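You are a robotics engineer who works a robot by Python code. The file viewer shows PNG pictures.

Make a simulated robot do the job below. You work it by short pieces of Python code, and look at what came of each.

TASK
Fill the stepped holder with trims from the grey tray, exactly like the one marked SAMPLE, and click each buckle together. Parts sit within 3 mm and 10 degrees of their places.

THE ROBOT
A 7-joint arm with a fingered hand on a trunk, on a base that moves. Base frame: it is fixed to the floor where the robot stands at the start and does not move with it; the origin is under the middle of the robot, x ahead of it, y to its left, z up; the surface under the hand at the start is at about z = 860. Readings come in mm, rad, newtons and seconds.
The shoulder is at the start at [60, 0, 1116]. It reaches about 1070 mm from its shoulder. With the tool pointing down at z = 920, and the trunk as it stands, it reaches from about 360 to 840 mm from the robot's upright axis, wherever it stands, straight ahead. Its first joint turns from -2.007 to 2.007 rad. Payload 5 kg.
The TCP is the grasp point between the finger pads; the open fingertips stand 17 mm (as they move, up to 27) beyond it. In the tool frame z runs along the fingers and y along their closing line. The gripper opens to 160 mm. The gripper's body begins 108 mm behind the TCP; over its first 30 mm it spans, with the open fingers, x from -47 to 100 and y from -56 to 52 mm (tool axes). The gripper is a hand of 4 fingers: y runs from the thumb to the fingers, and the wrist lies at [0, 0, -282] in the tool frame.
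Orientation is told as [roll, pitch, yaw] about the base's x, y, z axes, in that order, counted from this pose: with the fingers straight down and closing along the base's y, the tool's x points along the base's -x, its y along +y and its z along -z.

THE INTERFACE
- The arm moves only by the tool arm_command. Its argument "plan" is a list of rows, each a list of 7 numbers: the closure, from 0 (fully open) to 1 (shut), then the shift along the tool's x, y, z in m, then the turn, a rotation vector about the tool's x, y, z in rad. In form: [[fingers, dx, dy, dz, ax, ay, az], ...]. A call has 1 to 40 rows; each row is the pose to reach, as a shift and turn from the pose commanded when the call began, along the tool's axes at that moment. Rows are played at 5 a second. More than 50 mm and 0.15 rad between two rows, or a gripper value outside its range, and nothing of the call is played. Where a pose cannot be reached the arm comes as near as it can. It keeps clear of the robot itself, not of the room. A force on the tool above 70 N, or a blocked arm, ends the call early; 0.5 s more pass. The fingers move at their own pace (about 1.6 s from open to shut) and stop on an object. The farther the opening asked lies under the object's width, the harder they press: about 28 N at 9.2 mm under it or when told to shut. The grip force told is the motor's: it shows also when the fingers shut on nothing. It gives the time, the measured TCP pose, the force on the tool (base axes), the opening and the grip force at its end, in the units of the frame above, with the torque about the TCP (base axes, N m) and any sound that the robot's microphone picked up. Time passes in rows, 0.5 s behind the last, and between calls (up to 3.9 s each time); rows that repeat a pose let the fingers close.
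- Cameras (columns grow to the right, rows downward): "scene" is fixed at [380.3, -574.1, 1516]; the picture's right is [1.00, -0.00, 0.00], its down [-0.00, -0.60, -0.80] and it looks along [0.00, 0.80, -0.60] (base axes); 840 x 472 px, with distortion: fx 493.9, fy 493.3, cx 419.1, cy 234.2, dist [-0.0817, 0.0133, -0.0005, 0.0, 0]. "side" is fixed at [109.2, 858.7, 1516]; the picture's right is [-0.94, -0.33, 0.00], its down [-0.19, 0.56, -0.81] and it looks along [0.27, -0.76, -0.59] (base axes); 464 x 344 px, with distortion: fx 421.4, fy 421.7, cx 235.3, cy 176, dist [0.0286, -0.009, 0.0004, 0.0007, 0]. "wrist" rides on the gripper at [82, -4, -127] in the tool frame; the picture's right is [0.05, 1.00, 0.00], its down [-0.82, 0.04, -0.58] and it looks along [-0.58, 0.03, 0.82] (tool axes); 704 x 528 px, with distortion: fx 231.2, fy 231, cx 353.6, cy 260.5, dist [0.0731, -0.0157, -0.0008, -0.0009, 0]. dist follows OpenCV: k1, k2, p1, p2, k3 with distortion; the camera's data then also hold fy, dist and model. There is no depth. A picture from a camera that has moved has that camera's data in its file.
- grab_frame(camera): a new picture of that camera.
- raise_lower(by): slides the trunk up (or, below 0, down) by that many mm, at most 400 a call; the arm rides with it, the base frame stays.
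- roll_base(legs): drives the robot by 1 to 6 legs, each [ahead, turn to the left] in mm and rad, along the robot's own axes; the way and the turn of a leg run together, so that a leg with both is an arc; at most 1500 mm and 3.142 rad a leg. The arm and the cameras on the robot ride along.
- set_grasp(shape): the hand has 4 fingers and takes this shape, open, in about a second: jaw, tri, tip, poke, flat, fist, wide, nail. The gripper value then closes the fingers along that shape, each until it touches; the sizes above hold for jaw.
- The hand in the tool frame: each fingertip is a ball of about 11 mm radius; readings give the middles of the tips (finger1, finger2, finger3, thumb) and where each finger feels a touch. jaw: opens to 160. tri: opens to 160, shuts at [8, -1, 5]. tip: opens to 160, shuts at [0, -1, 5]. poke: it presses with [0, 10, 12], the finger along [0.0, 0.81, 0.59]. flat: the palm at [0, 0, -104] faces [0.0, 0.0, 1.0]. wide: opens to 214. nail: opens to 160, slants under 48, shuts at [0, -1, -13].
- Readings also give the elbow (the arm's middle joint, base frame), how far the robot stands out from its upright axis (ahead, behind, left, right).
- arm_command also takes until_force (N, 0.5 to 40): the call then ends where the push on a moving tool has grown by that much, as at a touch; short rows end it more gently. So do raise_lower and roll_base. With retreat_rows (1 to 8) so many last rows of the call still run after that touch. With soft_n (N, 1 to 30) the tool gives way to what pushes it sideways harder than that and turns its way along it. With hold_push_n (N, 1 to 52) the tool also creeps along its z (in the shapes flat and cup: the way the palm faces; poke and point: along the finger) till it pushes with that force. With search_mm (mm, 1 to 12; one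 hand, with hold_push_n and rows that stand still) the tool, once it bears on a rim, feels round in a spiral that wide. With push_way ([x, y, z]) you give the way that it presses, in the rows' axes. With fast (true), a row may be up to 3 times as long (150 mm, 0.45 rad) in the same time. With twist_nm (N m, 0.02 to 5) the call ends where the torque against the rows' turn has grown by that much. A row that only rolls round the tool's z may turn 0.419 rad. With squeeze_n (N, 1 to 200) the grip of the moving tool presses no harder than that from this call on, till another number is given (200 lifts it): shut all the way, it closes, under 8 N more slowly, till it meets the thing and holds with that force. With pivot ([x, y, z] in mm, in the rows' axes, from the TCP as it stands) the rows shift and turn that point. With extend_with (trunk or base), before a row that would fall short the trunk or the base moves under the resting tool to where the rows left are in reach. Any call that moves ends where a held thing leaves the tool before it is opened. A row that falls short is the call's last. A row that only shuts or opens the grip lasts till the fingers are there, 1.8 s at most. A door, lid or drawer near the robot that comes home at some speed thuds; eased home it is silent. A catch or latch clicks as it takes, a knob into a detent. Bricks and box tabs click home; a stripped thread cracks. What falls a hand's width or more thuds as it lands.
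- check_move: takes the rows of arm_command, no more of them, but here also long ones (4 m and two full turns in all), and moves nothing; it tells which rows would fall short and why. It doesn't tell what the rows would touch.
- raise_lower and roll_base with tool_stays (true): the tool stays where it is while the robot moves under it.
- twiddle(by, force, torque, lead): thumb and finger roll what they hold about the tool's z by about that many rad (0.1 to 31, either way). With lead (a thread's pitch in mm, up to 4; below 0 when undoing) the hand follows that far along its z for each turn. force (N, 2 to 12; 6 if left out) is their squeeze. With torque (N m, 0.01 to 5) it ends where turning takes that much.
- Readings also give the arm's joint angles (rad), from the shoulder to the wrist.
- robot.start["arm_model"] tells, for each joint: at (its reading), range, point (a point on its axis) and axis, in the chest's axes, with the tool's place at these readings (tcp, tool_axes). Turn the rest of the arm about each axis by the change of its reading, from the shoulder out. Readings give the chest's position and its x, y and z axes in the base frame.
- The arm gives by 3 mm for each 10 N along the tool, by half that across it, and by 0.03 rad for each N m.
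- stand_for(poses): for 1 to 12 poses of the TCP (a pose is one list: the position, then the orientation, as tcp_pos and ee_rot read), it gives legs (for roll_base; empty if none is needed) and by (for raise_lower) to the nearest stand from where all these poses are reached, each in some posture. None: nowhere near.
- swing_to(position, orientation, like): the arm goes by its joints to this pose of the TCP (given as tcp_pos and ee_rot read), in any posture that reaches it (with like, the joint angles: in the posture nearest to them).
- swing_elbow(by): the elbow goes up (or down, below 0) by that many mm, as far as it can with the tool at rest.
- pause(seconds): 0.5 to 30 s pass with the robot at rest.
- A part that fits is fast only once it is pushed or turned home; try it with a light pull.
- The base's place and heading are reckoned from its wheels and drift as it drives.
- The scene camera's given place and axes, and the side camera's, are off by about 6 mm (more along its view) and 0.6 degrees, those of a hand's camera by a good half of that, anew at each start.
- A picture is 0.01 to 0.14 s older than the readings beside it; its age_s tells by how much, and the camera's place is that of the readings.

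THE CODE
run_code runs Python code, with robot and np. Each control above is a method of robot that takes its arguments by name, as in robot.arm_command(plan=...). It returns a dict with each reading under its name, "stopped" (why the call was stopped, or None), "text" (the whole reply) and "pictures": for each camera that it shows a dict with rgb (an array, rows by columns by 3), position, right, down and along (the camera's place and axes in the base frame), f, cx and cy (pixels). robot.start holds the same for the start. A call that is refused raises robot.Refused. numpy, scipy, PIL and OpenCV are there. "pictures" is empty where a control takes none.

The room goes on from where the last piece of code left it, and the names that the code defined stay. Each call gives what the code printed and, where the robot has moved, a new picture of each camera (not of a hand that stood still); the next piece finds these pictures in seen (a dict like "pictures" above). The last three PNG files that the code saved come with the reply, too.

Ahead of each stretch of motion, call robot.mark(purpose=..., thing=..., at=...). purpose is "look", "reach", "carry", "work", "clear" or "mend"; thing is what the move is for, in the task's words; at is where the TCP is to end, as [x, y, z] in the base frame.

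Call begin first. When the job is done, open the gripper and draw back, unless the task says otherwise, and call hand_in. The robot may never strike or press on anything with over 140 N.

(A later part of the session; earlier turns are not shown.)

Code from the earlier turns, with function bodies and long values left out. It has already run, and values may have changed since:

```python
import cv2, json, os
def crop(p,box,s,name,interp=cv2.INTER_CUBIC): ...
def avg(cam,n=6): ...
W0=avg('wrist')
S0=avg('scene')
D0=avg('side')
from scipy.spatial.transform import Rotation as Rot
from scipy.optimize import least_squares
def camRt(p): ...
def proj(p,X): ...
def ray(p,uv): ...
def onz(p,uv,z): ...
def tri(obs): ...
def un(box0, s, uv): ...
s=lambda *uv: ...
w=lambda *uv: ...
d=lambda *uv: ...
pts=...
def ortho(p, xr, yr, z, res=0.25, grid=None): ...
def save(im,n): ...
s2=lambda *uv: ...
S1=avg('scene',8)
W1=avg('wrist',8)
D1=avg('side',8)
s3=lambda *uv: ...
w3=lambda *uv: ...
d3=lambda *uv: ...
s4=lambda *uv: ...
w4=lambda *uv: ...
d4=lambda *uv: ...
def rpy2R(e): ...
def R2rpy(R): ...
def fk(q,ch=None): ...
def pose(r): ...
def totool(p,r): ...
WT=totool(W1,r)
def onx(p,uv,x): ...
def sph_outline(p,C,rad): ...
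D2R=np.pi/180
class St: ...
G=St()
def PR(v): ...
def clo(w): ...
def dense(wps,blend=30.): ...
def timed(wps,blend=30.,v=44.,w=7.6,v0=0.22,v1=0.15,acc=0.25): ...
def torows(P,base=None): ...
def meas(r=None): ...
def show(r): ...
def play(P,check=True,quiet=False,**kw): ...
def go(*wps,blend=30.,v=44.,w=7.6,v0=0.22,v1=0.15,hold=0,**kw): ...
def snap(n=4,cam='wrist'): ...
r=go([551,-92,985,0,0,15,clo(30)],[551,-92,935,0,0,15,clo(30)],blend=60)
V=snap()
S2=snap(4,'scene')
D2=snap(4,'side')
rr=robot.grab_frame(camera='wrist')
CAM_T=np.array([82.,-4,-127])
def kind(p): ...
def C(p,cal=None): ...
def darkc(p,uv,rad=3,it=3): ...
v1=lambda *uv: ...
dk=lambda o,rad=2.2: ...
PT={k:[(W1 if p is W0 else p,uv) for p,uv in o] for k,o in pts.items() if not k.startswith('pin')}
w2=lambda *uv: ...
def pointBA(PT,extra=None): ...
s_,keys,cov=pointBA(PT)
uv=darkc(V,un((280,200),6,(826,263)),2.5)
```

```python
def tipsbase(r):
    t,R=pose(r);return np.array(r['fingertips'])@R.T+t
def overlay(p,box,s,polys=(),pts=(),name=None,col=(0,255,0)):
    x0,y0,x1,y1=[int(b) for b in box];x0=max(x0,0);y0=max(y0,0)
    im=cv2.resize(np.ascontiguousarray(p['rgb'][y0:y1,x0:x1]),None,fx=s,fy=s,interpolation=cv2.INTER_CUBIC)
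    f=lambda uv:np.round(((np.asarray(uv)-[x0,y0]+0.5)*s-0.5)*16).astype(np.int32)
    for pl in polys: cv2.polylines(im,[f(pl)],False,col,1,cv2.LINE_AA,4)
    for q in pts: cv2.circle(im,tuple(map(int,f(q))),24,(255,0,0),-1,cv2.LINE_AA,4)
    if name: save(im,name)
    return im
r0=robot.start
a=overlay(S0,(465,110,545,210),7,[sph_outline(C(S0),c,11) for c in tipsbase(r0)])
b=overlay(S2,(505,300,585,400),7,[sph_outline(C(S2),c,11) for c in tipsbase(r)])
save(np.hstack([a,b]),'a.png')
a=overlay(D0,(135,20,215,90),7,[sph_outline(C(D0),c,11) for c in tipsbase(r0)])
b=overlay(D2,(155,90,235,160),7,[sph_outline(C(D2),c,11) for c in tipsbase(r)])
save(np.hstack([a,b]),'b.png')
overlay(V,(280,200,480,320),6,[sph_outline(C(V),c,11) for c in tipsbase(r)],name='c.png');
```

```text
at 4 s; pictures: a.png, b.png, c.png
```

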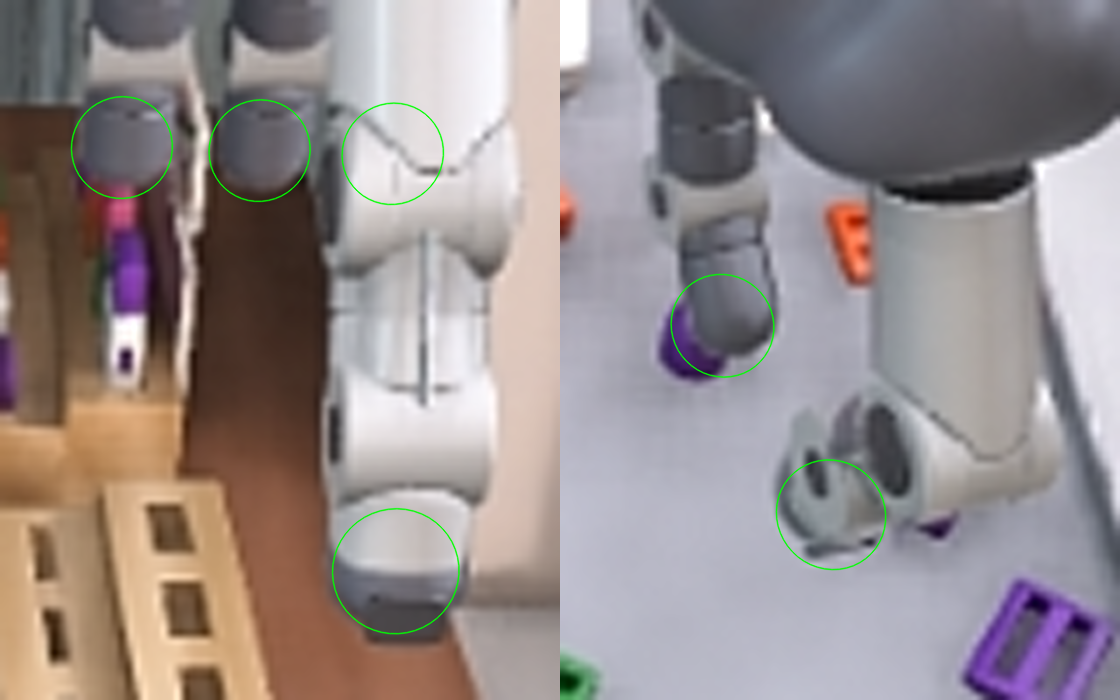

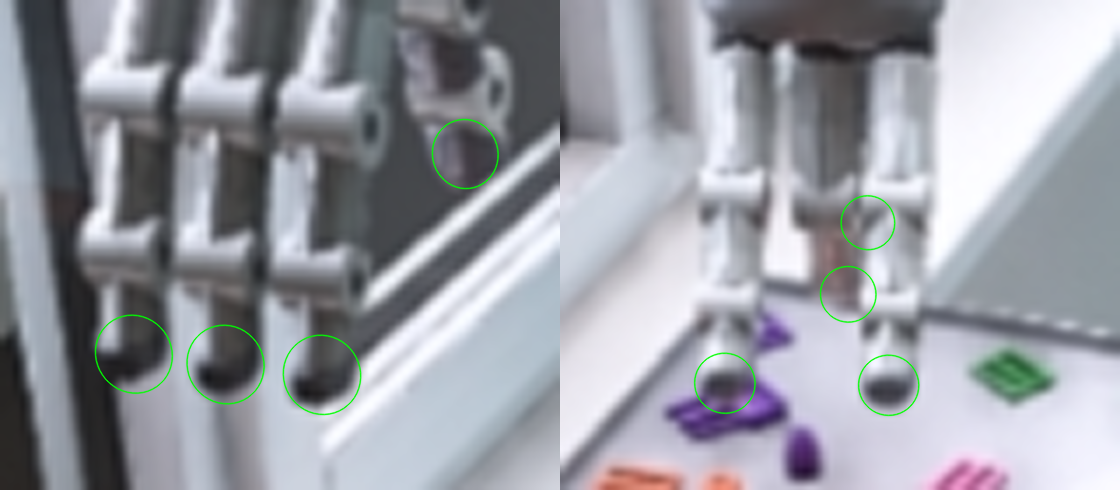

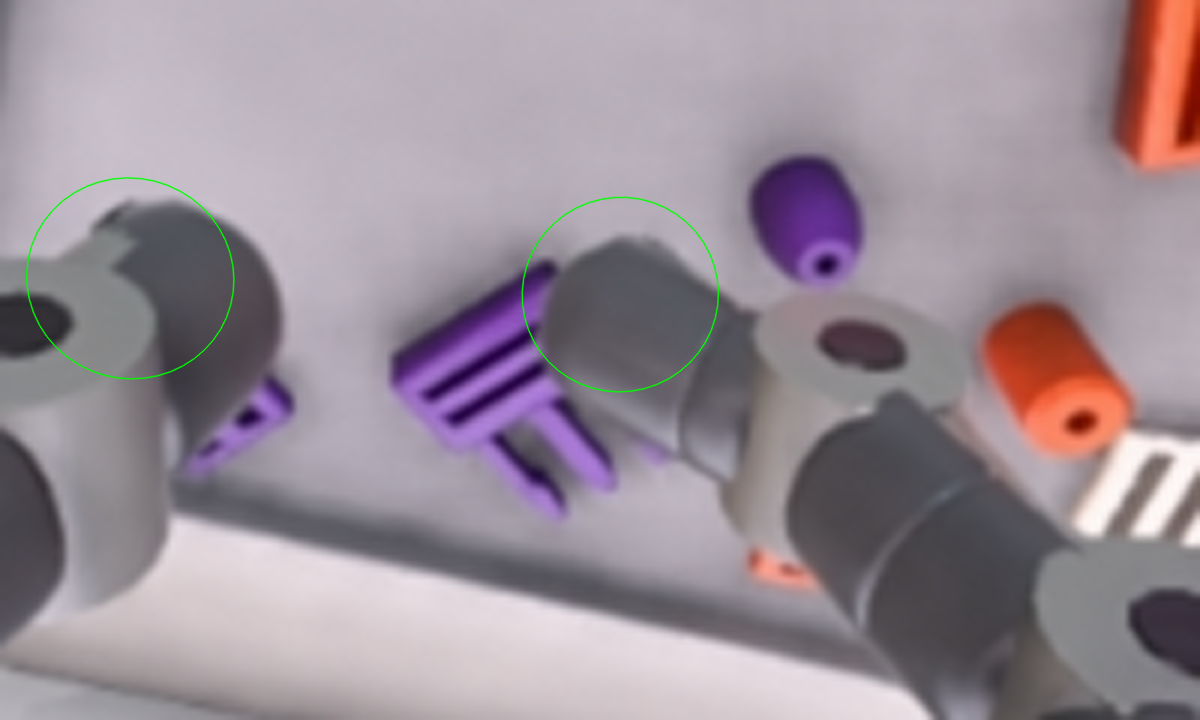

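```python
robot.mark(purpose='reach',thing='purple cord end',at=[554,-28,885])
r=go([553.5,-27.5,925,0,0,15,clo(30)],[553.5,-27.5,898,0,0,15,clo(30)],blend=25)
V=snap();S2=snap(4,'scene')
a=overlay(V,(280,170,430,290),5,[sph_outline(C(V),c,11) for c in tipsbase(r)])
b=overlay(S2,(500,305,560,380),8,[sph_outline(C(S2),c,11) for c in tipsbase(r)])
save(np.hstack([a,b]),'a.png');print(totool(V,r)['position'])
```

```text
t 5.4 stop: None | meas [554.7  -28.2  898.     0.06   0.17  14.9 ] err [ 1.2  -0.7   0.    0.06  0.17 -0.1 ] 
  F [-0.3, 0.3, 0.2] T [0.0, 0.0, -0.03] w 30.0 gf 0.0 tips [[29.8, 125.5, -14.8], [0.1, 25.3, 6.3], [-30.3, 125.3, -15.7], [-0.7, -28.0, 4.0]] 
  q [0.202, 0.457, 0.175, 1.96, -0.339, 0.86, -2.019] chest 1115.0 {"joints allow a turn about the tool's z of": [6.283, -1.396]}
[  82.44   -2.57 -129.06]
at 5 s; pictures: scene, wrist, side, a.png
```

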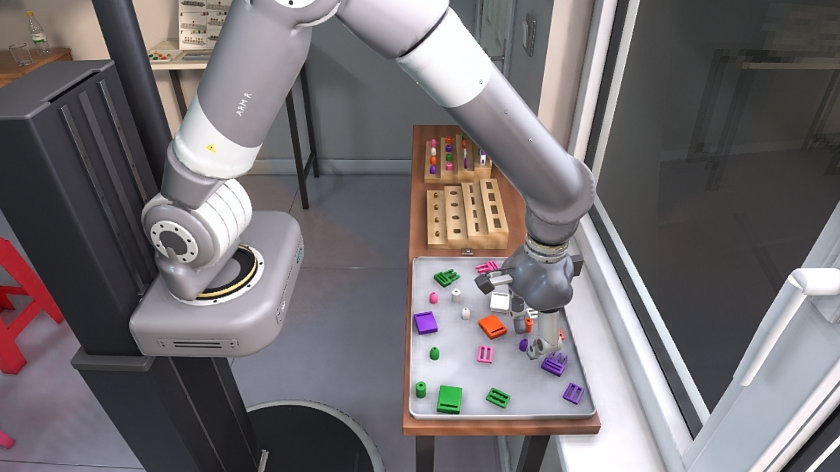

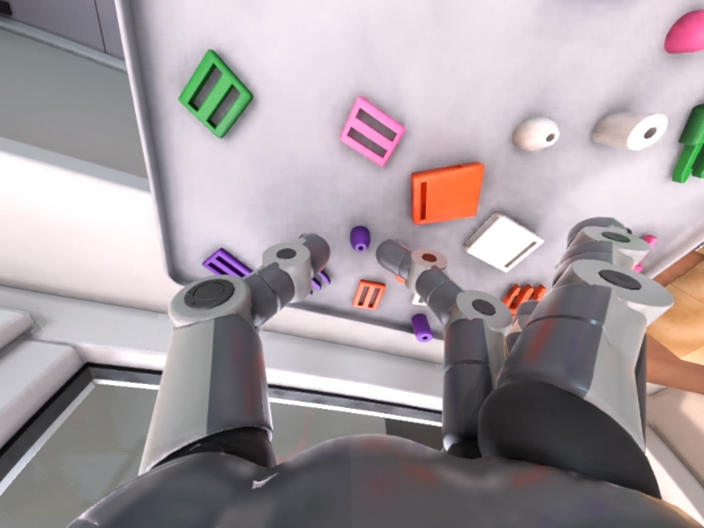

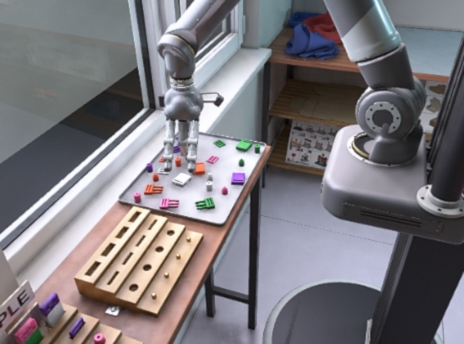

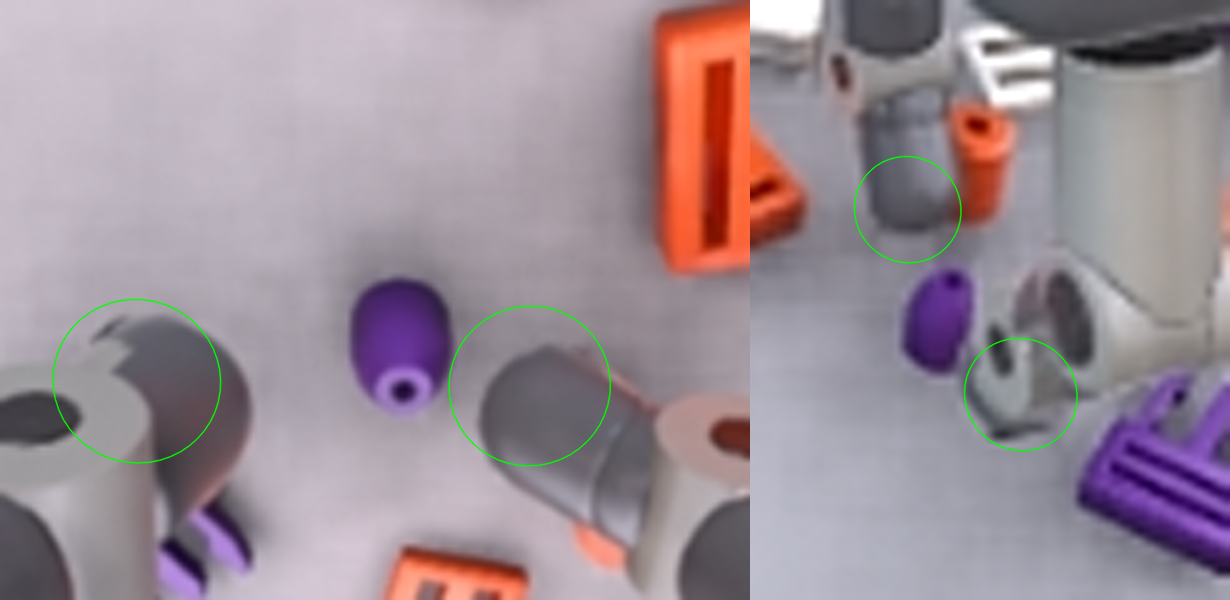

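```python
uv2=darkc(V,un((280,170),5,(402,390)),2.5);uvs=darkc(S2,un((500,305),8,(953-750,279)),1.6)
print(tri([(C(G.views[1]),uv),(C(V),uv2)]),tri([(C(G.views[1]),uv),(C(V),uv2),(C(S2),uvs)]))
for z in(884,886,888): print(z,onz(C(G.views[1]),uv,z),onz(C(V),uv2,z),onz(C(S2),uvs,z))
for q in G.views:
    t,R=PR(q['cmd']);Rc,c=camRt(q);tm,Rm=pose(q['r'])
    print('cam in cmd frame',R.T@(c-t),Rot.from_matrix((Rc@R)@camRt(WT)[0].T).as_rotvec()/D2R,' in meas frame',Rm.T@(c-tm),Rot.from_matrix((Rc@Rm)@camRt(WT)[0].T).as_rotvec()/D2R, 'fk',fk(q['r']['joint angles'])[0]-t)
```

```text
(array([569.88, -13.72, 860.63]), [array([0.1, 2.1]), array([-0.2, -2.5])]) (array([556.06, -22.15, 887.01]), [array([5.6, 2.5]), array([-4. , -2.2]), array([0.4, 1.4])])
884 [556.67 -26.58 884.  ] [558.66 -18.17 884.  ] [556.73 -16.55 884.  ]
886 [555.73 -27.57 886.  ] [557.5  -18.63 886.  ] [556.16 -18.32 886.  ]
888 [554.79 -28.57 888.  ] [556.33 -19.1  888.  ] [555.59 -20.08 888.  ]
cam in cmd frame [  81.5   -3.1 -127.5] [ 0.01 -0.09 -0.07]  in meas frame [  81.4    -2.95 -127.41] [-0.  0.  0.] fk [ 0.98 -0.01 -0.12]
cam in cmd frame [  81.02   -2.93 -127.4 ] [-0.1  -0.17 -0.21]  in meas frame [  81.88   -3.11 -126.16] [ 0.07 -0.13 -0.05] fk [ 0.87  1.63 -0.12]
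cam in cmd frame [  81.08   -3.54 -129.3 ] [-0.13 -0.15 -0.26]  in meas frame [  82.44   -2.57 -129.06] [ 0.04 -0.16 -0.14] fk [0.51 1.3  0.27]
at 5 s; pictures: none, as the robot has not moved
```

```python
robot.mark(purpose='reach',thing='purple cord end',at=[554.5,-17.5,883])
c=clo(30)
P=[[554.2,-21,897,0,0,15,c],[554.5,-17.7,893,0,0,15,c]]+[[554.5,-17.7,z,0,0,15,c] for z in(889,886,883.5,881.5,879.5,877.5,875.5)]
r=play(P,until_force=2.0)
V=snap();S2=snap(4,'scene')
a=overlay(V,(280,190,430,310),5,[sph_outline(C(V),c,11) for c in tipsbase(r)])
b=overlay(S2,(500,305,560,380),8,[sph_outline(C(S2),c,11) for c in tipsbase(r)])
save(np.hstack([a,b]),'a.png');print(totool(V,r)['position'],V['position']);print(r['text'])
```

```text
t 7.4 stop: stopped in row 7: the force on the tool changed by as much as was asked; the commanded pose now lies on the row's line, as far along as the tool got | meas [553.7  -17.   882.4    0.06   0.17  14.9 ] err [ 0.    0.    0.    0.06  0.17 -0.1 ] 
  F [-0.5, 1.0, 0.7] T [0.0, 0.0, -0.01] w 30.0 gf 0.0 tips [[29.8, 125.5, -14.8], [0.1, 25.3, 6.3], [-30.3, 125.3, -15.7], [-0.7, -28.0, 4.0]] 
  q [0.182, 0.485, 0.175, 1.967, -0.339, 0.819, -1.977] chest 1115.0 {'touch': [None, None, None, [-3.2, -31.4, 19.2]], "joints allow a turn about the tool's z of": [6.283, -1.396], 'stopped in row 7': "the force on the tool changed by as much as was asked; the commanded pose now lies on the row's line, as far along as the tool got"}
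[  80.92   -5.04 -128.06] [ 477.2  -42.7 1010.7]
time_s: 7.4
tcp_pos: [553.7, -17.0, 882.4]
ee_rot: [0.001, 0.003, 0.26]
wrist_force: [-0.5, 1.0, 0.7]
ft_torque: [0.0, 0.0, -0.01]
width: 30.0
grip_force: 0.0
shape: tip
fingertips: [[29.8, 125.5, -14.8], [0.1, 25.3, 6.3], [-30.3, 125.3, -15.7], [-0.7, -28.0, 4.0]]
touch: [-, -, -, [-3.2, -31.4, 19.2]]
joint angles: [0.182, 0.485, 0.175, 1.967, -0.339, 0.819, -1.977]
elbow: [271.6, -32.8, 1438.9]
joints allow a turn about the tool's z of: [6.283, -1.396]
trunk travel left (down, up): [-725.0, 265.0]
robot x, y, heading: [1.0, -1.4, 0.0]
stands out: [613.0, 302.0, 345.0, 345.0]
chest position: [0.1, 0.7, 1115.0]
chest axes: [[1.0, 0.0, 0.0], [0.0, 1.0, 0.0], [0.0, 0.0, 1.0]]
stopped in row 7: the force on the tool changed by as much as was asked; the commanded pose now lies on the row's line, as far along as the tool got
at 7 s; pictures: scene, wrist, side, a.png
```

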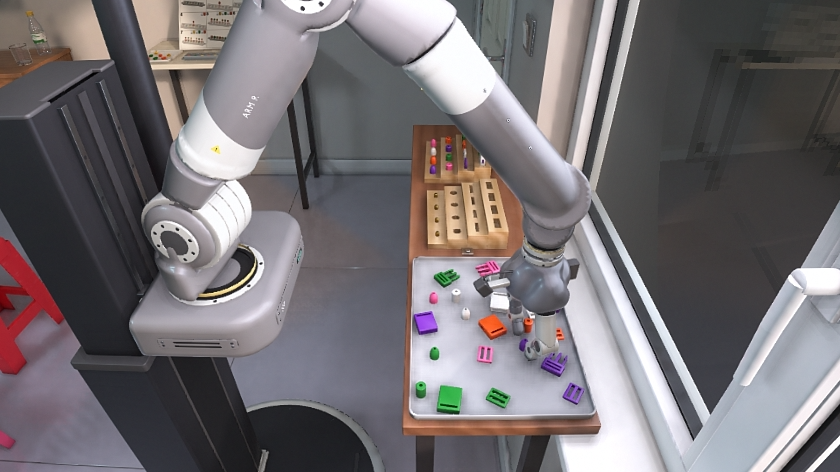

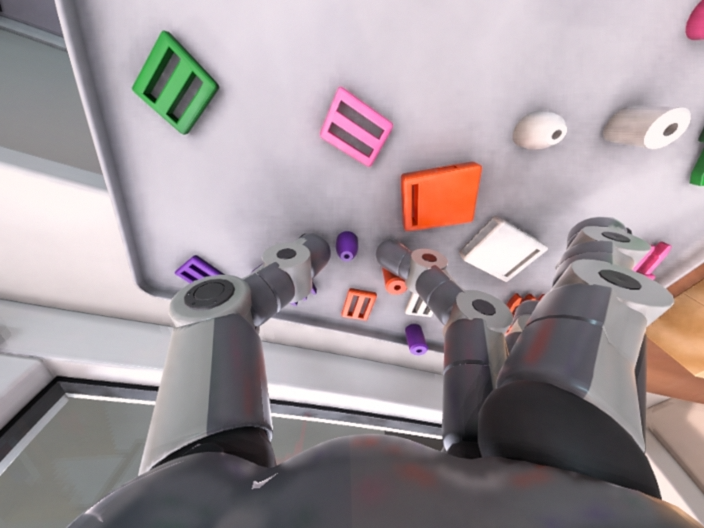

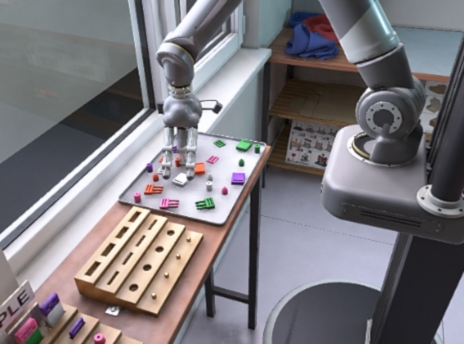

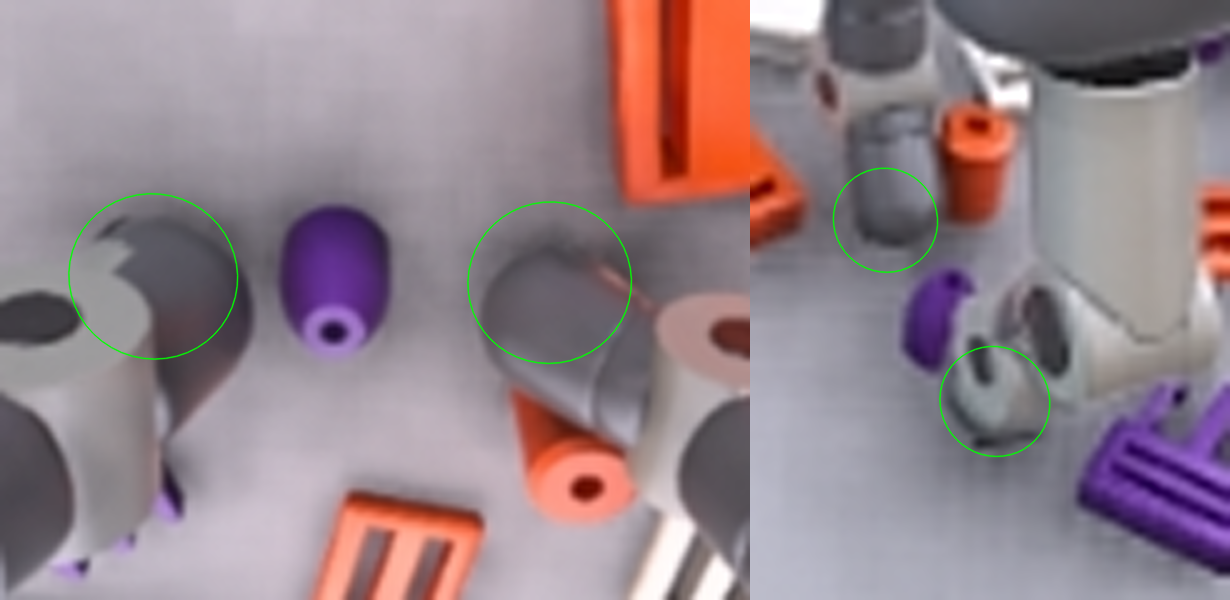

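```python
G.floor=863.2
G.cmd[:3]=[554.5,-17.7,882.6]
robot.mark(purpose='reach',thing='purple cord end',at=[554.5,-17.7,883])
r=play([[554.5,-17.7,883.1,0,0,15,clo(24)],[554.5,-17.7,883.1,0,0,15,1]],squeeze_n=5)
V=snap();S2=snap(4,'scene')
a=overlay(V,(280,190,430,310),5,[sph_outline(C(V),c,11) for c in tipsbase(r)])
b=overlay(S2,(500,305,560,380),8,[sph_outline(C(S2),c,11) for c in tipsbase(r)])
save(np.hstack([a,b]),'a.png');print(totool(V,r)['position'],V['position'])
```

```text
t 9.3 stop: None | meas [554.9  -17.2  883.6    0.06   0.17  14.9 ] err [ 0.4   0.5   0.5   0.06  0.17 -0.1 ] 
  F [-0.1, 0.2, -0.3] T [0.03, 0.03, 0.01] w 11.5 gf 5.0 tips [[30.2, 114.8, -7.9], [-0.2, 13.5, 6.1], [-30.4, 115.1, -8.2], [-0.1, -19.3, 4.3]] 
  q [0.182, 0.485, 0.175, 1.965, -0.337, 0.819, -1.977] chest 1115.0 {'touch': [None, [0.6, 6.2, 8.3], None, [0.1, -9.4, 7.4]], "joints allow a turn about the tool's z of": [6.283, -1.396]}
[  81.9    -4.06 -126.96] [ 477.2  -42.2 1010.8]
at 9 s; pictures: scene, wrist, side, a.png
```

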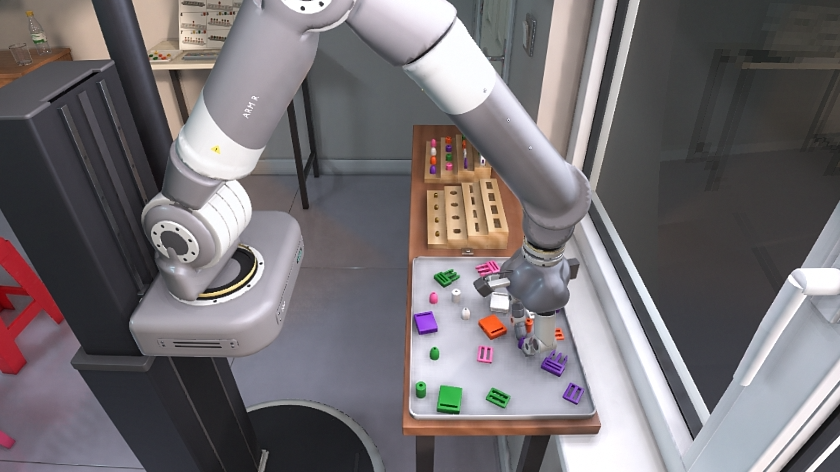

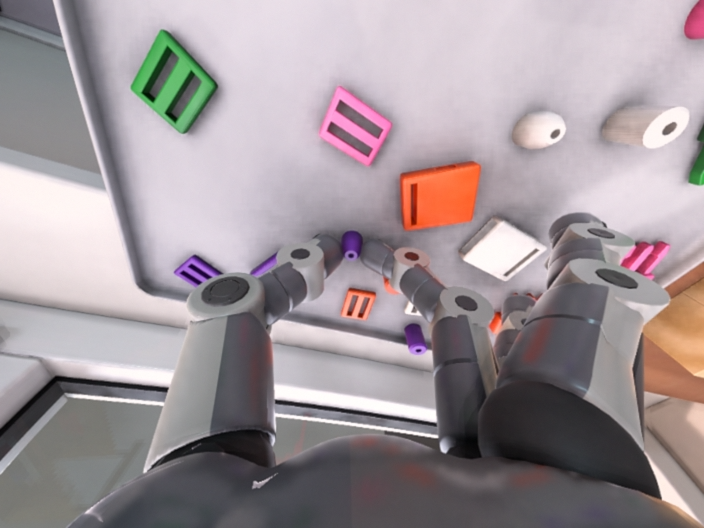

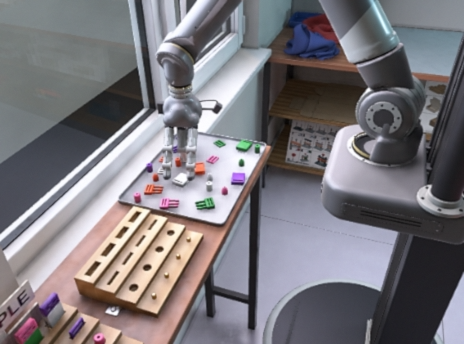

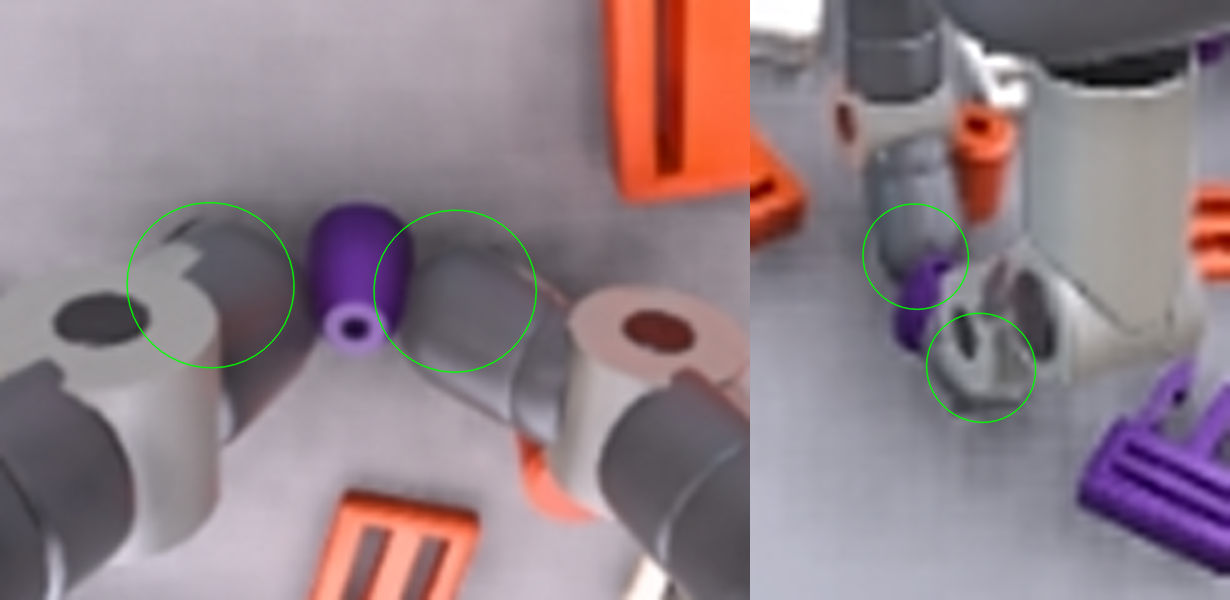

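```python
G.inhand0=V
robot.mark(purpose='carry',thing='purple cord end',at=[417,282,896])
r=go([554.5,-17.7,945,0,0,15,1],[425,262,945,0,0,10,1],[416.5,282.5,915,0,0,10,1],blend=[40,40])
V=snap();S2=snap(4,'scene');D2=snap(4,'side')
a=overlay(V,(280,180,430,300),5)
b=overlay(S2,(410,190,470,265),8)
save(np.hstack([a,b]),'a.png');print(totool(V,r)['position'],V['position'])
```

```text
t 12.4 stop: None | meas [417.2  282.6  915.     0.11  -0.06  10.26] err [ 0.7   0.1   0.    0.11 -0.06  0.26] 
  F [-0.6, 0.1, 0.3] T [0.02, -0.02, 0.0] w 10.4 gf 5.3 tips [[30.7, 99.5, 1.8], [-0.2, 13.5, 6.1], [-30.2, 100.4, 2.4], [0.7, -17.9, 4.2]] 
  q [-0.36, 0.361, 0.354, 2.082, -0.405, 0.843, -1.141] chest 1115.0 {'touch': [None, [0.5, 6.6, 8.5], None, [0.9, -8.1, 8.5]], "joints allow a turn about the tool's z of": [6.283, -2.269]}
[  82.73   -1.62 -127.49] [ 336.   266.  1042.4]
at 12 s; pictures: scene, wrist, side, a.png
```

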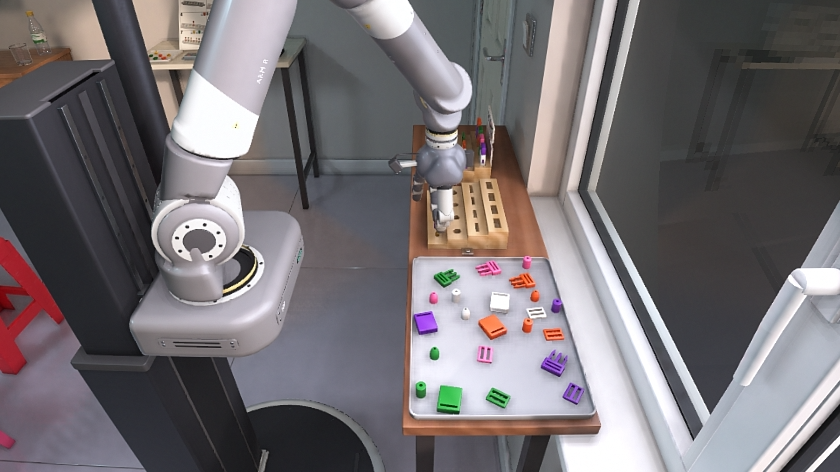

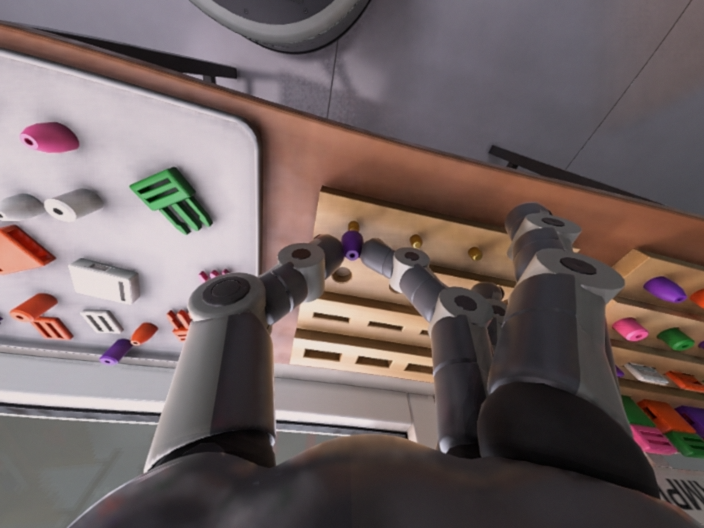

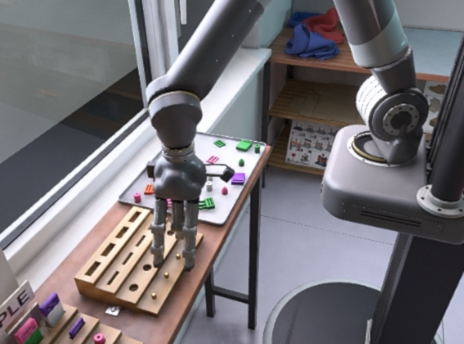

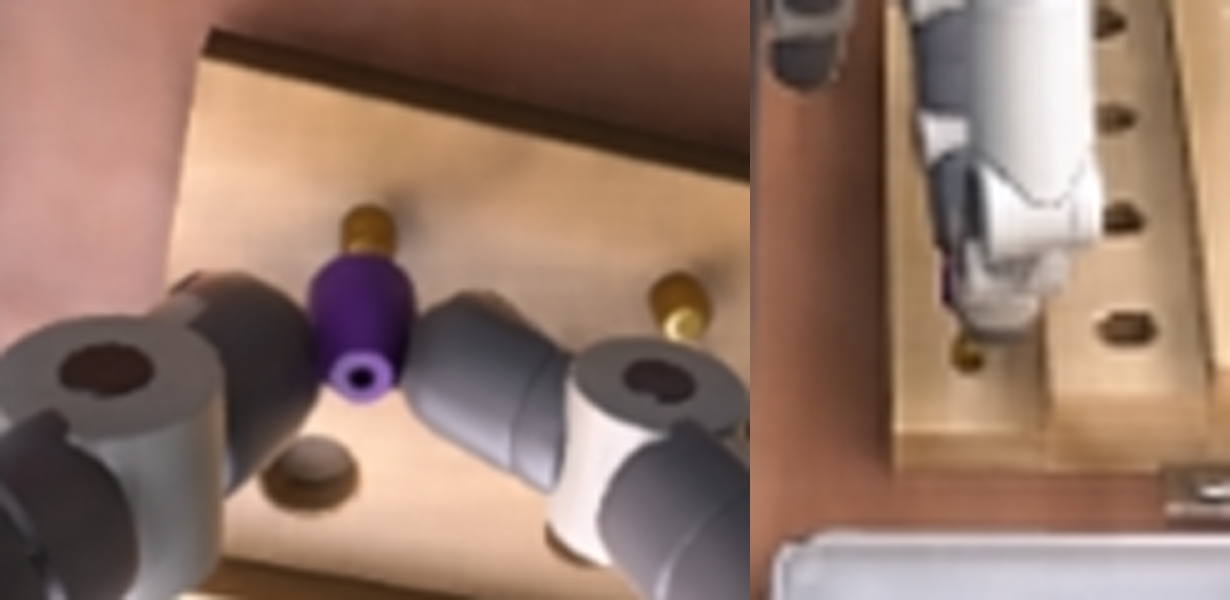

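```python
def samp(im,uv):
    uv=uv.astype(np.float32);sh=uv.shape[:-1]
    return cv2.remap(im,uv.reshape(sh[0],-1,2)[...,0],uv.reshape(sh[0],-1,2)[...,1],cv2.INTER_CUBIC).reshape(sh+(-1,))
def fim(p):
    if 'F' not in p: p['F']=p['rgb'].astype(np.float32)
    return p['F']
def find_edges(p,X,T,Nn=None,rad=3.,sig=None):
    # p calibrated cam; X pts, T tangents, Nn direction toward 'outside'. returns uv, normal, strength, inner & outer colour
    uv=proj(p,X);t=proj(p,X+T*0.5)-uv;t/=np.linalg.norm(t,axis=1)[:,None]+1e-9;n=np.stack([-t[:,1],t[:,0]],1)
    if Nn is not None: n*=np.sign(((proj(p,X+Nn*0.5)-uv)*n).sum(1))[:,None]
    o=np.arange(-rad-2,rad+2.01,0.25);F=fim(p)
    pr=sum(samp(F,uv[:,None]+t[:,None]*k+n[:,None]*o[None,:,None]) for k in(-0.7,0,0.7))/3
    g=np.linalg.norm(pr[:,4:]-pr[:,:-4],axis=2);oo=o[2:-2]
    wgt=np.exp(-0.5*(oo/(sig or rad))**2)*(np.abs(oo)<=rad)
    k=np.argmax(g*wgt,1);i=np.arange(len(k))
    for _ in range(2): k=np.clip(k+np.sign(g[i,np.clip(k+1,0,len(oo)-1)]-g[i,k]).clip(0,1).astype(int)-np.sign(g[i,np.clip(k-1,0,len(oo)-1)]-g[i,k]).clip(0,1).astype(int),4,len(oo)-5)
    idx=k[:,None]+np.arange(-4,5);gg=g[i[:,None],idx];ww=np.clip(gg-0.5*g[i,k][:,None],0,None)+1e-9
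    off=(ww*oo[idx]).sum(1)/ww.sum(1)
    ci=pr[i,np.clip(k+2-6,0,len(o)-1)];co=pr[i,np.clip(k+2+6,0,len(o)-1)]
    H,Wd=F.shape[:2];ok=(uv[:,0]>4)&(uv[:,0]<Wd-5)&(uv[:,1]>4)&(uv[:,1]<H-5)&(np.abs(off)<rad)&((X-p['position'])@p['along']>20)
    return uv+n*off[:,None],n,g[i,k]*ok,ci,co
HN=['x0','y0','z0','yaw','px','py','h','Ly','rh','sl','sw','pl','pw']
G.H=np.array([417,358.5,874.,-0.1,41.8,51.5,10.7,107.5,8.5,17,3.2,17.5,6.5])
def Rz(a):
    c,s_=np.cos(a*D2R),np.sin(a*D2R);return np.array([[c,-s_,0],[s_,c,0],[0,0,1]])
def holder_model():
    # linear model: local = A@dims(px,py,h,Ly,rh,sl,sw,pl,pw)
    A=[];T=[];N=[];K=[]
    def add(a,t,n,k):
        M=np.zeros((3,9))
        for (ax,j),v_ in a.items(): M[ax,j]=v_
        A.append(M);T.append(t);N.append(n);K.append(k)
    for i in range(4):
        for s_ in np.linspace(-0.95,0.95,30): add({(0,0):i-0.5,(1,3):s_,(2,2):i},(0,1,0),(-1,0,0),(0,i,-1))
        for sg in(-1,1):
            for s_ in np.linspace(-0.4,0.25,7): add({(0,0):i+s_,(1,3):sg,(2,2):i},(1,0,0),(0,sg,0),(0,i,-1))
    for s_ in np.linspace(-0.95,0.95,30): add({(0,0):3.5,(1,3):s_,(2,2):3},(0,1,0),(1,0,0),(0,3,-1))
    for j in range(4):
        for a in np.arange(16)*np.pi/8: add({(0,0):1,(1,1):j-1.5,(2,2):1,(0,4):np.cos(a),(1,4):np.sin(a)},(-np.sin(a),np.cos(a),0),(-np.cos(a),-np.sin(a),0),(1,1,j))
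        for i,jl,jw in((2,5,6),(3,7,8)):
            for sg in(-1,1):
                for s_ in np.linspace(-0.8,0.8,7): add({(0,0):i,(1,1):j-1.5,(2,2):i,(0,jw):sg,(1,jl):s_},(0,1,0),(-sg,0,0),(1,i,j))
                for s_ in((-0.25,0.25) if i==2 else(-0.55,-0.2,0.2,0.55)): add({(0,0):i,(1,1):j-1.5,(2,2):i,(0,jw):s_,(1,jl):sg},(1,0,0),(0,-sg,0),(1,i,j))
    return np.array(A),np.array(T,float),np.array(N,float),np.array(K)
HA,HT,HNn,HK=holder_model()
def hpts(H,sel=slice(None)): return (HA[sel]@H[4:])@Rz(H[3]).T+H[:3]
def place(i,j,H=None):
    H=G.H if H is None else H
    return Rz(H[3])@np.array([i*H[4],(j-1.5)*H[5],i*H[6]])+H[:3]
def iswood(c):
    R_,G_,B_=c[:,0],c[:,1],c[:,2]
    return (R_>70)&(R_>G_*1.0)&(G_>B_*1.06)&(G_>R_*0.66)&((R_-B_)>22)
def holder_obs(pc,H,rad,skip=()):
    X=hpts(H);Rr=Rz(H[3]);uv,n,st,ci,co=find_edges(pc,X,HT@Rr.T,HNn@Rr.T,rad)
    ok=(st>12)&iswood(ci)&((HK[:,0]==0)|(co.sum(1)<0.85*ci.sum(1)))&(co[:,0]>co[:,2]*1.15)
    for i,j in skip: ok&=~((HK[:,1]==i)&(HK[:,2]==j))
    sel=np.where(ok)[0];return sel,uv[sel],n[sel]
def adj(p,d):
    R,c=camRt(p);q=dict(p);q['position']=c+d[:3]
    R2=R@Rot.from_rotvec(d[3:]*D2R).as_matrix().T;q['right'],q['down'],q['along']=R2;return q
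def fitview(p,rad=(6,4,2.5,2),skip=(),prior=(3,0.5),show_=None):
    fim(p);pc=C(p);d=np.zeros(6)
    for rd in rad:
        sel,uv,n=holder_obs(adj(pc,d),G.H,rd,skip);X=hpts(G.H,sel)
        f=lambda d:np.r_[((proj(adj(pc,d),X)-uv)*n).sum(1)/0.3,d[:3]/prior[0],d[3:]/prior[1]]
        s_=least_squares(f,d,loss='cauchy',f_scale=1.5);d=s_.x
    e=s_.fun[:-6]*0.3;good=np.abs(e)<1
    return d,(sel[good],uv[good],n[good]),np.std(e[good])
OB={}
for nm,p in(('W1',W1),('V',V),('S1',S1),('D1',D1)):
    d,ob,sd=fitview(p,prior=(6,0.5));OB[nm]=(p,d,ob);print(nm,d,len(ob[0]),sd)
p,d,ob=OB['V'];a=overlay(p,(280,170,540,390),4,[],ob[1])
save(a,'a.png')
```

```text
W1 [ 0.22 -1.33 -5.79  0.12  0.17 -0.13] 429 0.19424093587426067
V [ 2.26 -5.95 -4.62  0.35  0.38 -0.06] 196 0.31170988477694545
S1 [ 2.19  0.42 -2.07 -0.13  0.39 -0.11] 430 0.22239412523864635
D1 [ 5.81 -0.37 -2.16 -0.15  0.76  0.28] 403 0.13255288545496946
at 12 s; pictures: a.png
```

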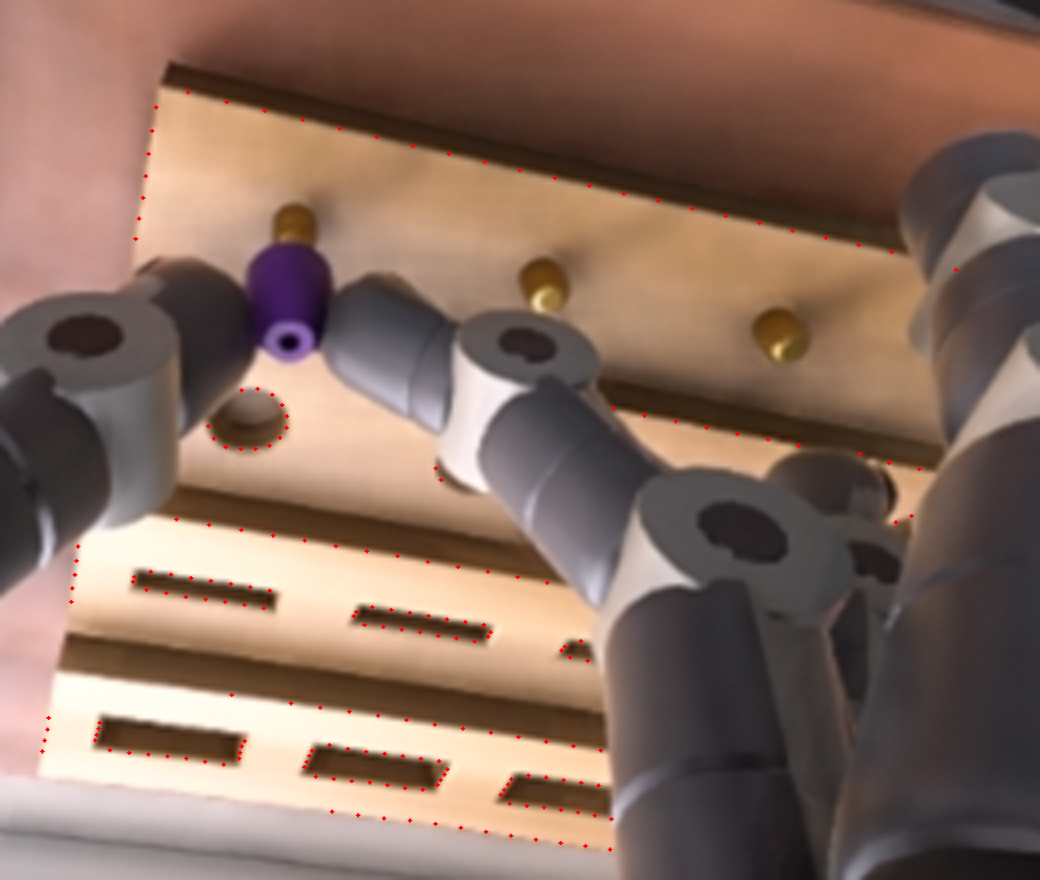

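```python
from scipy.sparse import lil_matrix
def mount():
    ts=[];Rs=[]
    for q in G.views:
        tm,Rm=pose(q['r']);Rc,c=camRt(q);ts.append(Rm.T@(c-tm));Rs.append(Rc@Rm)
    t=(np.sum(ts,0)+6*CAM_T)/(len(ts)+6);R=Rot.from_matrix(np.array(Rs)).mean().as_matrix()
    m=dict(WT);m['position']=t;m['right'],m['down'],m['along']=R;m.pop('F',None);return m
G.M=mount();print(G.M['position'],camRt(G.M)[0])
def toolcam(p,cal=None):
    q=dict(p)
    for k in('position','right','down','along'): q[k]=G.M[k]
    return C(q,cal)
def toolpose(pc):
    # tool pose implied by a calibrated camera pose
    Rm,tm=camRt(toolcam(pc));Rc,c=camRt(pc);R=Rc.T@Rm;return c-R@tm,R
TP={k:v for k,v in PT.items() if k not in pts}
v2=G.views[2];v3=G.views[3];v4=G.views[4];v5=G.views[5]
def rough(p,X,rad): return (p,darkc(p,proj(C(p),X),rad))
TP['wcyl']+=[(v2,darkc(v2,(650,133),5)),(v3,darkc(v3,(670,129),6)),(v4,darkc(v4,(669,128),6)),(v5,darkc(v5,(56,211),4))]
TP['wbell']+=[(v2,darkc(v2,(550,138),4)),(v3,darkc(v3,(556,134),4)),(v4,darkc(v4,(555,133),4))]
TP['pbell']+=[(v5,darkc(v5,(29,141),4))]
TP['ocyl']+=[(v3,darkc(v3,(397,287),3))]
TP['pslid']+=[(v2,(372.5,131.5)),(v3,(356.5,126.5))];TP['gslid']+=[(v2,(215,92.5)),(v3,(175,81))]
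G.hand=[(v5,darkc(v5,(352,254.6),3),(0.7,-0.75)),(v4,darkc(v4,(350.6,255),3),(0.35,-1.6))]
def BA(OB,TP,hand,zc={'pslid':867.7,'gslid':867.7},sn=(0.7,0.08),verbose=True):
    keys=list(TP);views={}
    for o in OB.values(): views[id(o[0])]=o[0]
    for k in keys:
        for p,uv in TP[k]: views[id(p)]=p
    wv=[i for i,p in views.items() if kind(p)=='wrist'];n0=31;n1=n0+6*len(wv)
    X0=np.array([tri([(C(p),uv) for p,uv in TP[k]])[0] for k in keys]) if keys else np.zeros((0,3))
    def res(x):
        cal={'wrist':x[:6],'scene':x[6:12],'side':x[12:18]};H=x[18:31];cams={i:C(p,cal) for i,p in views.items()}
        D=x[n0:n1].reshape(-1,6)
        for i,d in zip(wv,D): cams[i]=adj(cams[i],d)
        o=[]
        for p,_,(sel,uv,n) in OB.values(): o.append(((proj(cams[id(p)],hpts(H,sel))-uv)*n).sum(1)/0.6)
        X=x[n1:].reshape(-1,3)
        for k,Xk in zip(keys,X):
            for p,uv in TP[k]: o.append((proj(cams[id(p)],Xk)-uv)/0.4)
            if k in zc: o.append([(Xk[2]-zc[k])/0.9])
        if hand:
            tc=toolcam(hand[0][0],cal)
            for p,uv,xy in hand: o.append((onz(tc,uv,-1.0)[:2]-xy)/[1.2,0.6])
        o+=[x[:6]/[2,2,3,.3,.3,.3],x[6:12]/[4,4,6,.4,.4,.4],x[12:18]/[4,4,6,.4,.4,.4],(D/([sn[0]]*3+[sn[1]]*3)).ravel()]
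        return np.concatenate(o)
    s_=least_squares(res,np.r_[G.cal['wrist'],G.cal['scene'],G.cal['side'],G.H,np.zeros(6*len(wv)),X0.ravel()],loss='soft_l1',f_scale=1.5,max_nfev=30)
    x=s_.x;sd=np.sqrt(np.diag(np.linalg.inv(s_.jac.T@s_.jac)))
    G.cal={'wrist':x[:6],'scene':x[6:12],'side':x[12:18]};G.H=x[18:31]
    for i,d in zip(wv,x[n0:n1].reshape(-1,6)): views[i]['d']=d
    if verbose:
        print(x[:18].reshape(3,6),sd[:6]);print(dict(zip(HN,np.round(G.H,2).tolist())),sd[18:22],'rms',np.std(s_.fun))
        for i in wv: print(views[i].get('id'),views[i]['d'])
    return dict(zip(keys,x[n1:].reshape(-1,3)))
XP=BA(OB,TP,G.hand)
for nm in OB:
    p=OB[nm][0];d,ob,sd=fitview(p,rad=(3,2,1.5),prior=(1,0.15));OB[nm]=(p,d,ob);print(nm,d,len(ob[0]),sd)
XP=BA(OB,TP,G.hand)
for k in XP:print(k,XP[k])
```

```text
[  81.94   -3.61 -127.26] [[ 0.05  1.   -0.  ]
 [-0.82  0.04 -0.58]
 [-0.58  0.03  0.82]]
[[-1.26 -2.78  0.79  0.02 -0.41  0.2 ]
 [-1.5   1.07  2.88  0.03  0.1   0.4 ]
 [ 0.52 -0.37 -9.18  0.08 -0.   -0.2 ]] [0.51 0.71 1.21 0.12 0.12 0.12]
{'x0': 416.83, 'y0': 361.17, 'z0': 873.86, 'yaw': -0.02, 'px': 42.15, 'py': 52.03, 'h': 11.07, 'Ly': 108.08, 'rh': 8.32, 'sl': 16.71, 'sw': 3.22, 'pl': 17.5, 'pw': 6.6} [1.26 1.19 1.01 0.13] rms 0.3807196957991287
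0 [ 0.13  0.71  1.26 -0.01 -0.04  0.  ]
5 [ 0.83 -1.21 -0.31  0.04  0.02 -0.07]
1 [ 0.    0.07 -0.09 -0.01 -0.   -0.05]
2 [ 0.04 -0.78 -0.83 -0.01 -0.    0.19]
3 [-0.31  0.37  0.14 -0.01  0.01  0.04]
4 [-0.49  0.37  0.03  0.    0.01 -0.  ]
W1 [-0.09  1.17  1.71 -0.07 -0.05 -0.02] 429 0.17936519885841107
V [ 1.04 -1.7  -0.4   0.17  0.05 -0.01] 199 0.2251465976211376
S1 [ 0.15 -0.11  0.3  -0.01 -0.02  0.02] 430 0.2068502957651305
D1 [-0.05 -0.    0.14  0.01  0.    0.  ] 402 0.11689498132509037
[[-1.24 -2.78  0.8   0.01 -0.4   0.21]
 [-1.44  1.04  2.94  0.04  0.1   0.4 ]
 [ 0.53 -0.38 -9.05  0.08 -0.   -0.2 ]] [0.51 0.71 1.21 0.12 0.12 0.12]
{'x0': 416.84, 'y0': 361.15, 'z0': 873.84, 'yaw': -0.02, 'px': 42.15, 'py': 52.03, 'h': 11.07, 'Ly': 108.06, 'rh': 8.32, 'sl': 16.66, 'sw': 3.22, 'pl': 17.49, 'pw': 6.6} [1.26 1.18 1.01 0.13] rms 0.3784897742064423
0 [ 0.14  0.73  1.26 -0.01 -0.04  0.  ]
5 [ 0.83 -1.19 -0.33  0.04  0.01 -0.07]
1 [-0.    0.07 -0.08 -0.01 -0.   -0.05]
2 [ 0.04 -0.79 -0.83 -0.01 -0.    0.19]
3 [-0.32  0.36  0.14 -0.01  0.01  0.04]
4 [-0.49  0.36  0.03  0.    0.01 -0.  ]
wcyl [447.04  91.82 887.8 ]
wbell [461.83  50.12 883.85]
ocyl [567.19  18.42 888.4 ]
gcyl [ 382.2  -115.38  888.68]
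gbell [404.59 -40.1  884.21]
pbell [405.52  91.1  883.76]
pslid [487.73 -37.52 867.37]
gslid [ 498.67 -122.21  868.13]
gsockc2 [ 446.01 -109.91  874.21]
osock1 [483.42  32.9  873.51]
osock2 [531.89  12.4  871.72]
osock3 [512.17  47.22 877.03]
vplug [602.68 -82.14 870.87]
at 12 s; pictures: none, as the robot has not moved
```

```python
def locate(p,skip=(),prior=(1.2,0.12),rad=(4,2.5,1.5)):
    d,ob,sd=fitview(p,rad=rad,skip=skip,prior=prior);pc=adj(C(p),d);t,R=toolpose(pc)
    print('view fit',d,'n',len(ob[0]),'sd',round(sd,2),'tool',t,R2rpy(R)/D2R,'minus cmd',t-p['cmd'][:3]);p['ob']=ob;p['d']=d
    return pc,t,R
pc,t,R=locate(V)
tc=toolcam(V);top=onz(tc,darkc(V,(352,254.6),3),-1.0);print('top',top)
def circ(c,rad,R=np.eye(3)):
    a=np.linspace(0,2*np.pi,40);return np.array(c)+(np.stack([np.cos(a),np.sin(a),0*a],1)*rad)@R.T
bot=top+[0,0,21]
a=overlay(V,(320,205,430,275),10,[proj(tc,circ(bot,7.5)),proj(tc,circ(top,3.6))]+[proj(pc,circ(place(0,j),4.2)) for j in(0,1)]+[proj(pc,circ(place(0,1)+[0,0,11],2))],name='a.png')
print('bell bottom',t+R@bot,'pin',place(0,0))
```

```text
view fit [ 1.05 -1.7  -0.43  0.17  0.05 -0.01] n 199 sd 0.22 tool [417.18 283.   914.88] [ 0.17 -0.11 10.35] minus cmd [ 0.68  0.5  -0.12]
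top [ 0.35 -0.72 -1.  ]
bell bottom [416.99 282.29 894.88] pin [416.81 283.1  873.84]
at 12 s; pictures: a.png
```

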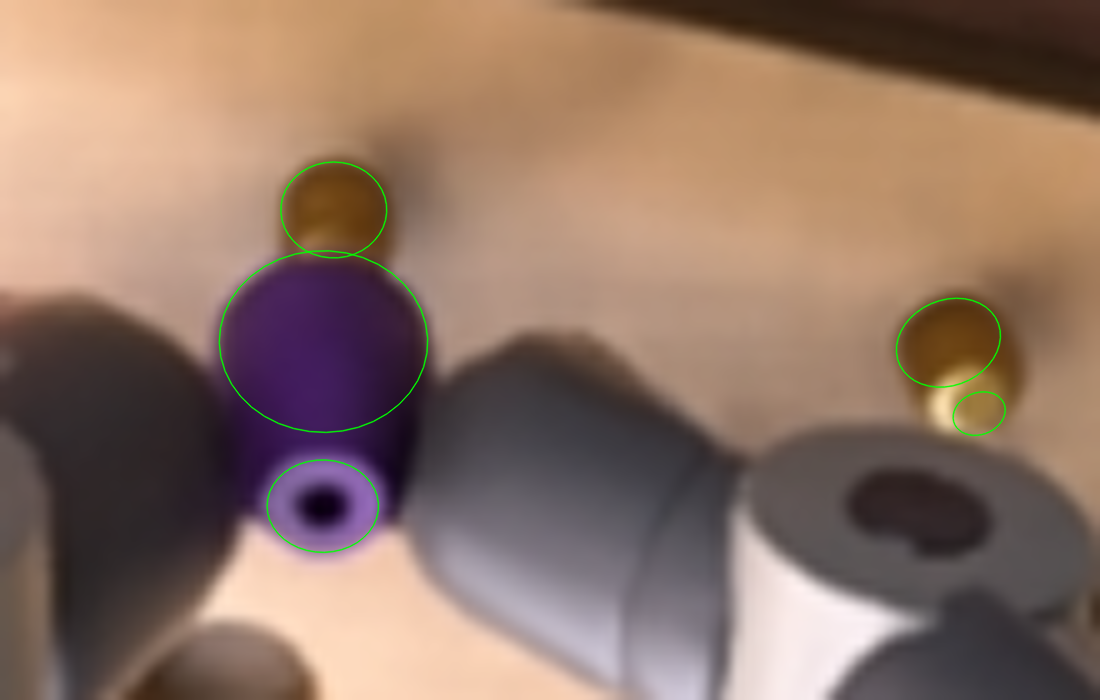

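```python
robot.mark(purpose='carry',thing='purple cord end',at=[416.3,283.3,894])
c=clo(6.5)
P=[[416.2,283.2,z,0,0,a,c] for z,a in((913,14),(910,19),(907,23),(904,24),(901,24),(898,24),(896,24),(894.5,24),(893,24),(891.5,24))]
r=play(P,until_force=2.5)
V=snap()
overlay(V,(280,190,430,310),5,name='a.png');
```

```text
t 15.1 stop: stopped in row 10: the force on the tool changed by as much as was asked; the commanded pose now lies on the row's line, as far along as the tool got | meas [416.5  283.9  892.9    0.06   0.    23.89] err [ 0.    0.    0.    0.06  0.   -0.11] 
  F [0.8, 0.5, 1.2] T [0.02, -0.04, -0.02] w 10.4 gf 5.2 tips [[30.7, 99.5, 1.8], [0.4, 15.2, 6.4], [-30.2, 100.4, 2.4], [0.7, -17.9, 4.2]] 
  q [-0.332, 0.41, 0.389, 2.093, -0.445, 0.792, -1.314] chest 1115.0 {'touch': [None, [1.1, 6.3, 8.1], None, [0.1, -9.4, 6.2]], "joints allow a turn about the tool's z of": [6.283, -2.094], 'stopped in row 10': "the force on the tool changed by as much as was asked; the commanded pose now lies on the row's line, as far along as the tool got"}
at 15 s; pictures: scene, wrist, side, a.png
```

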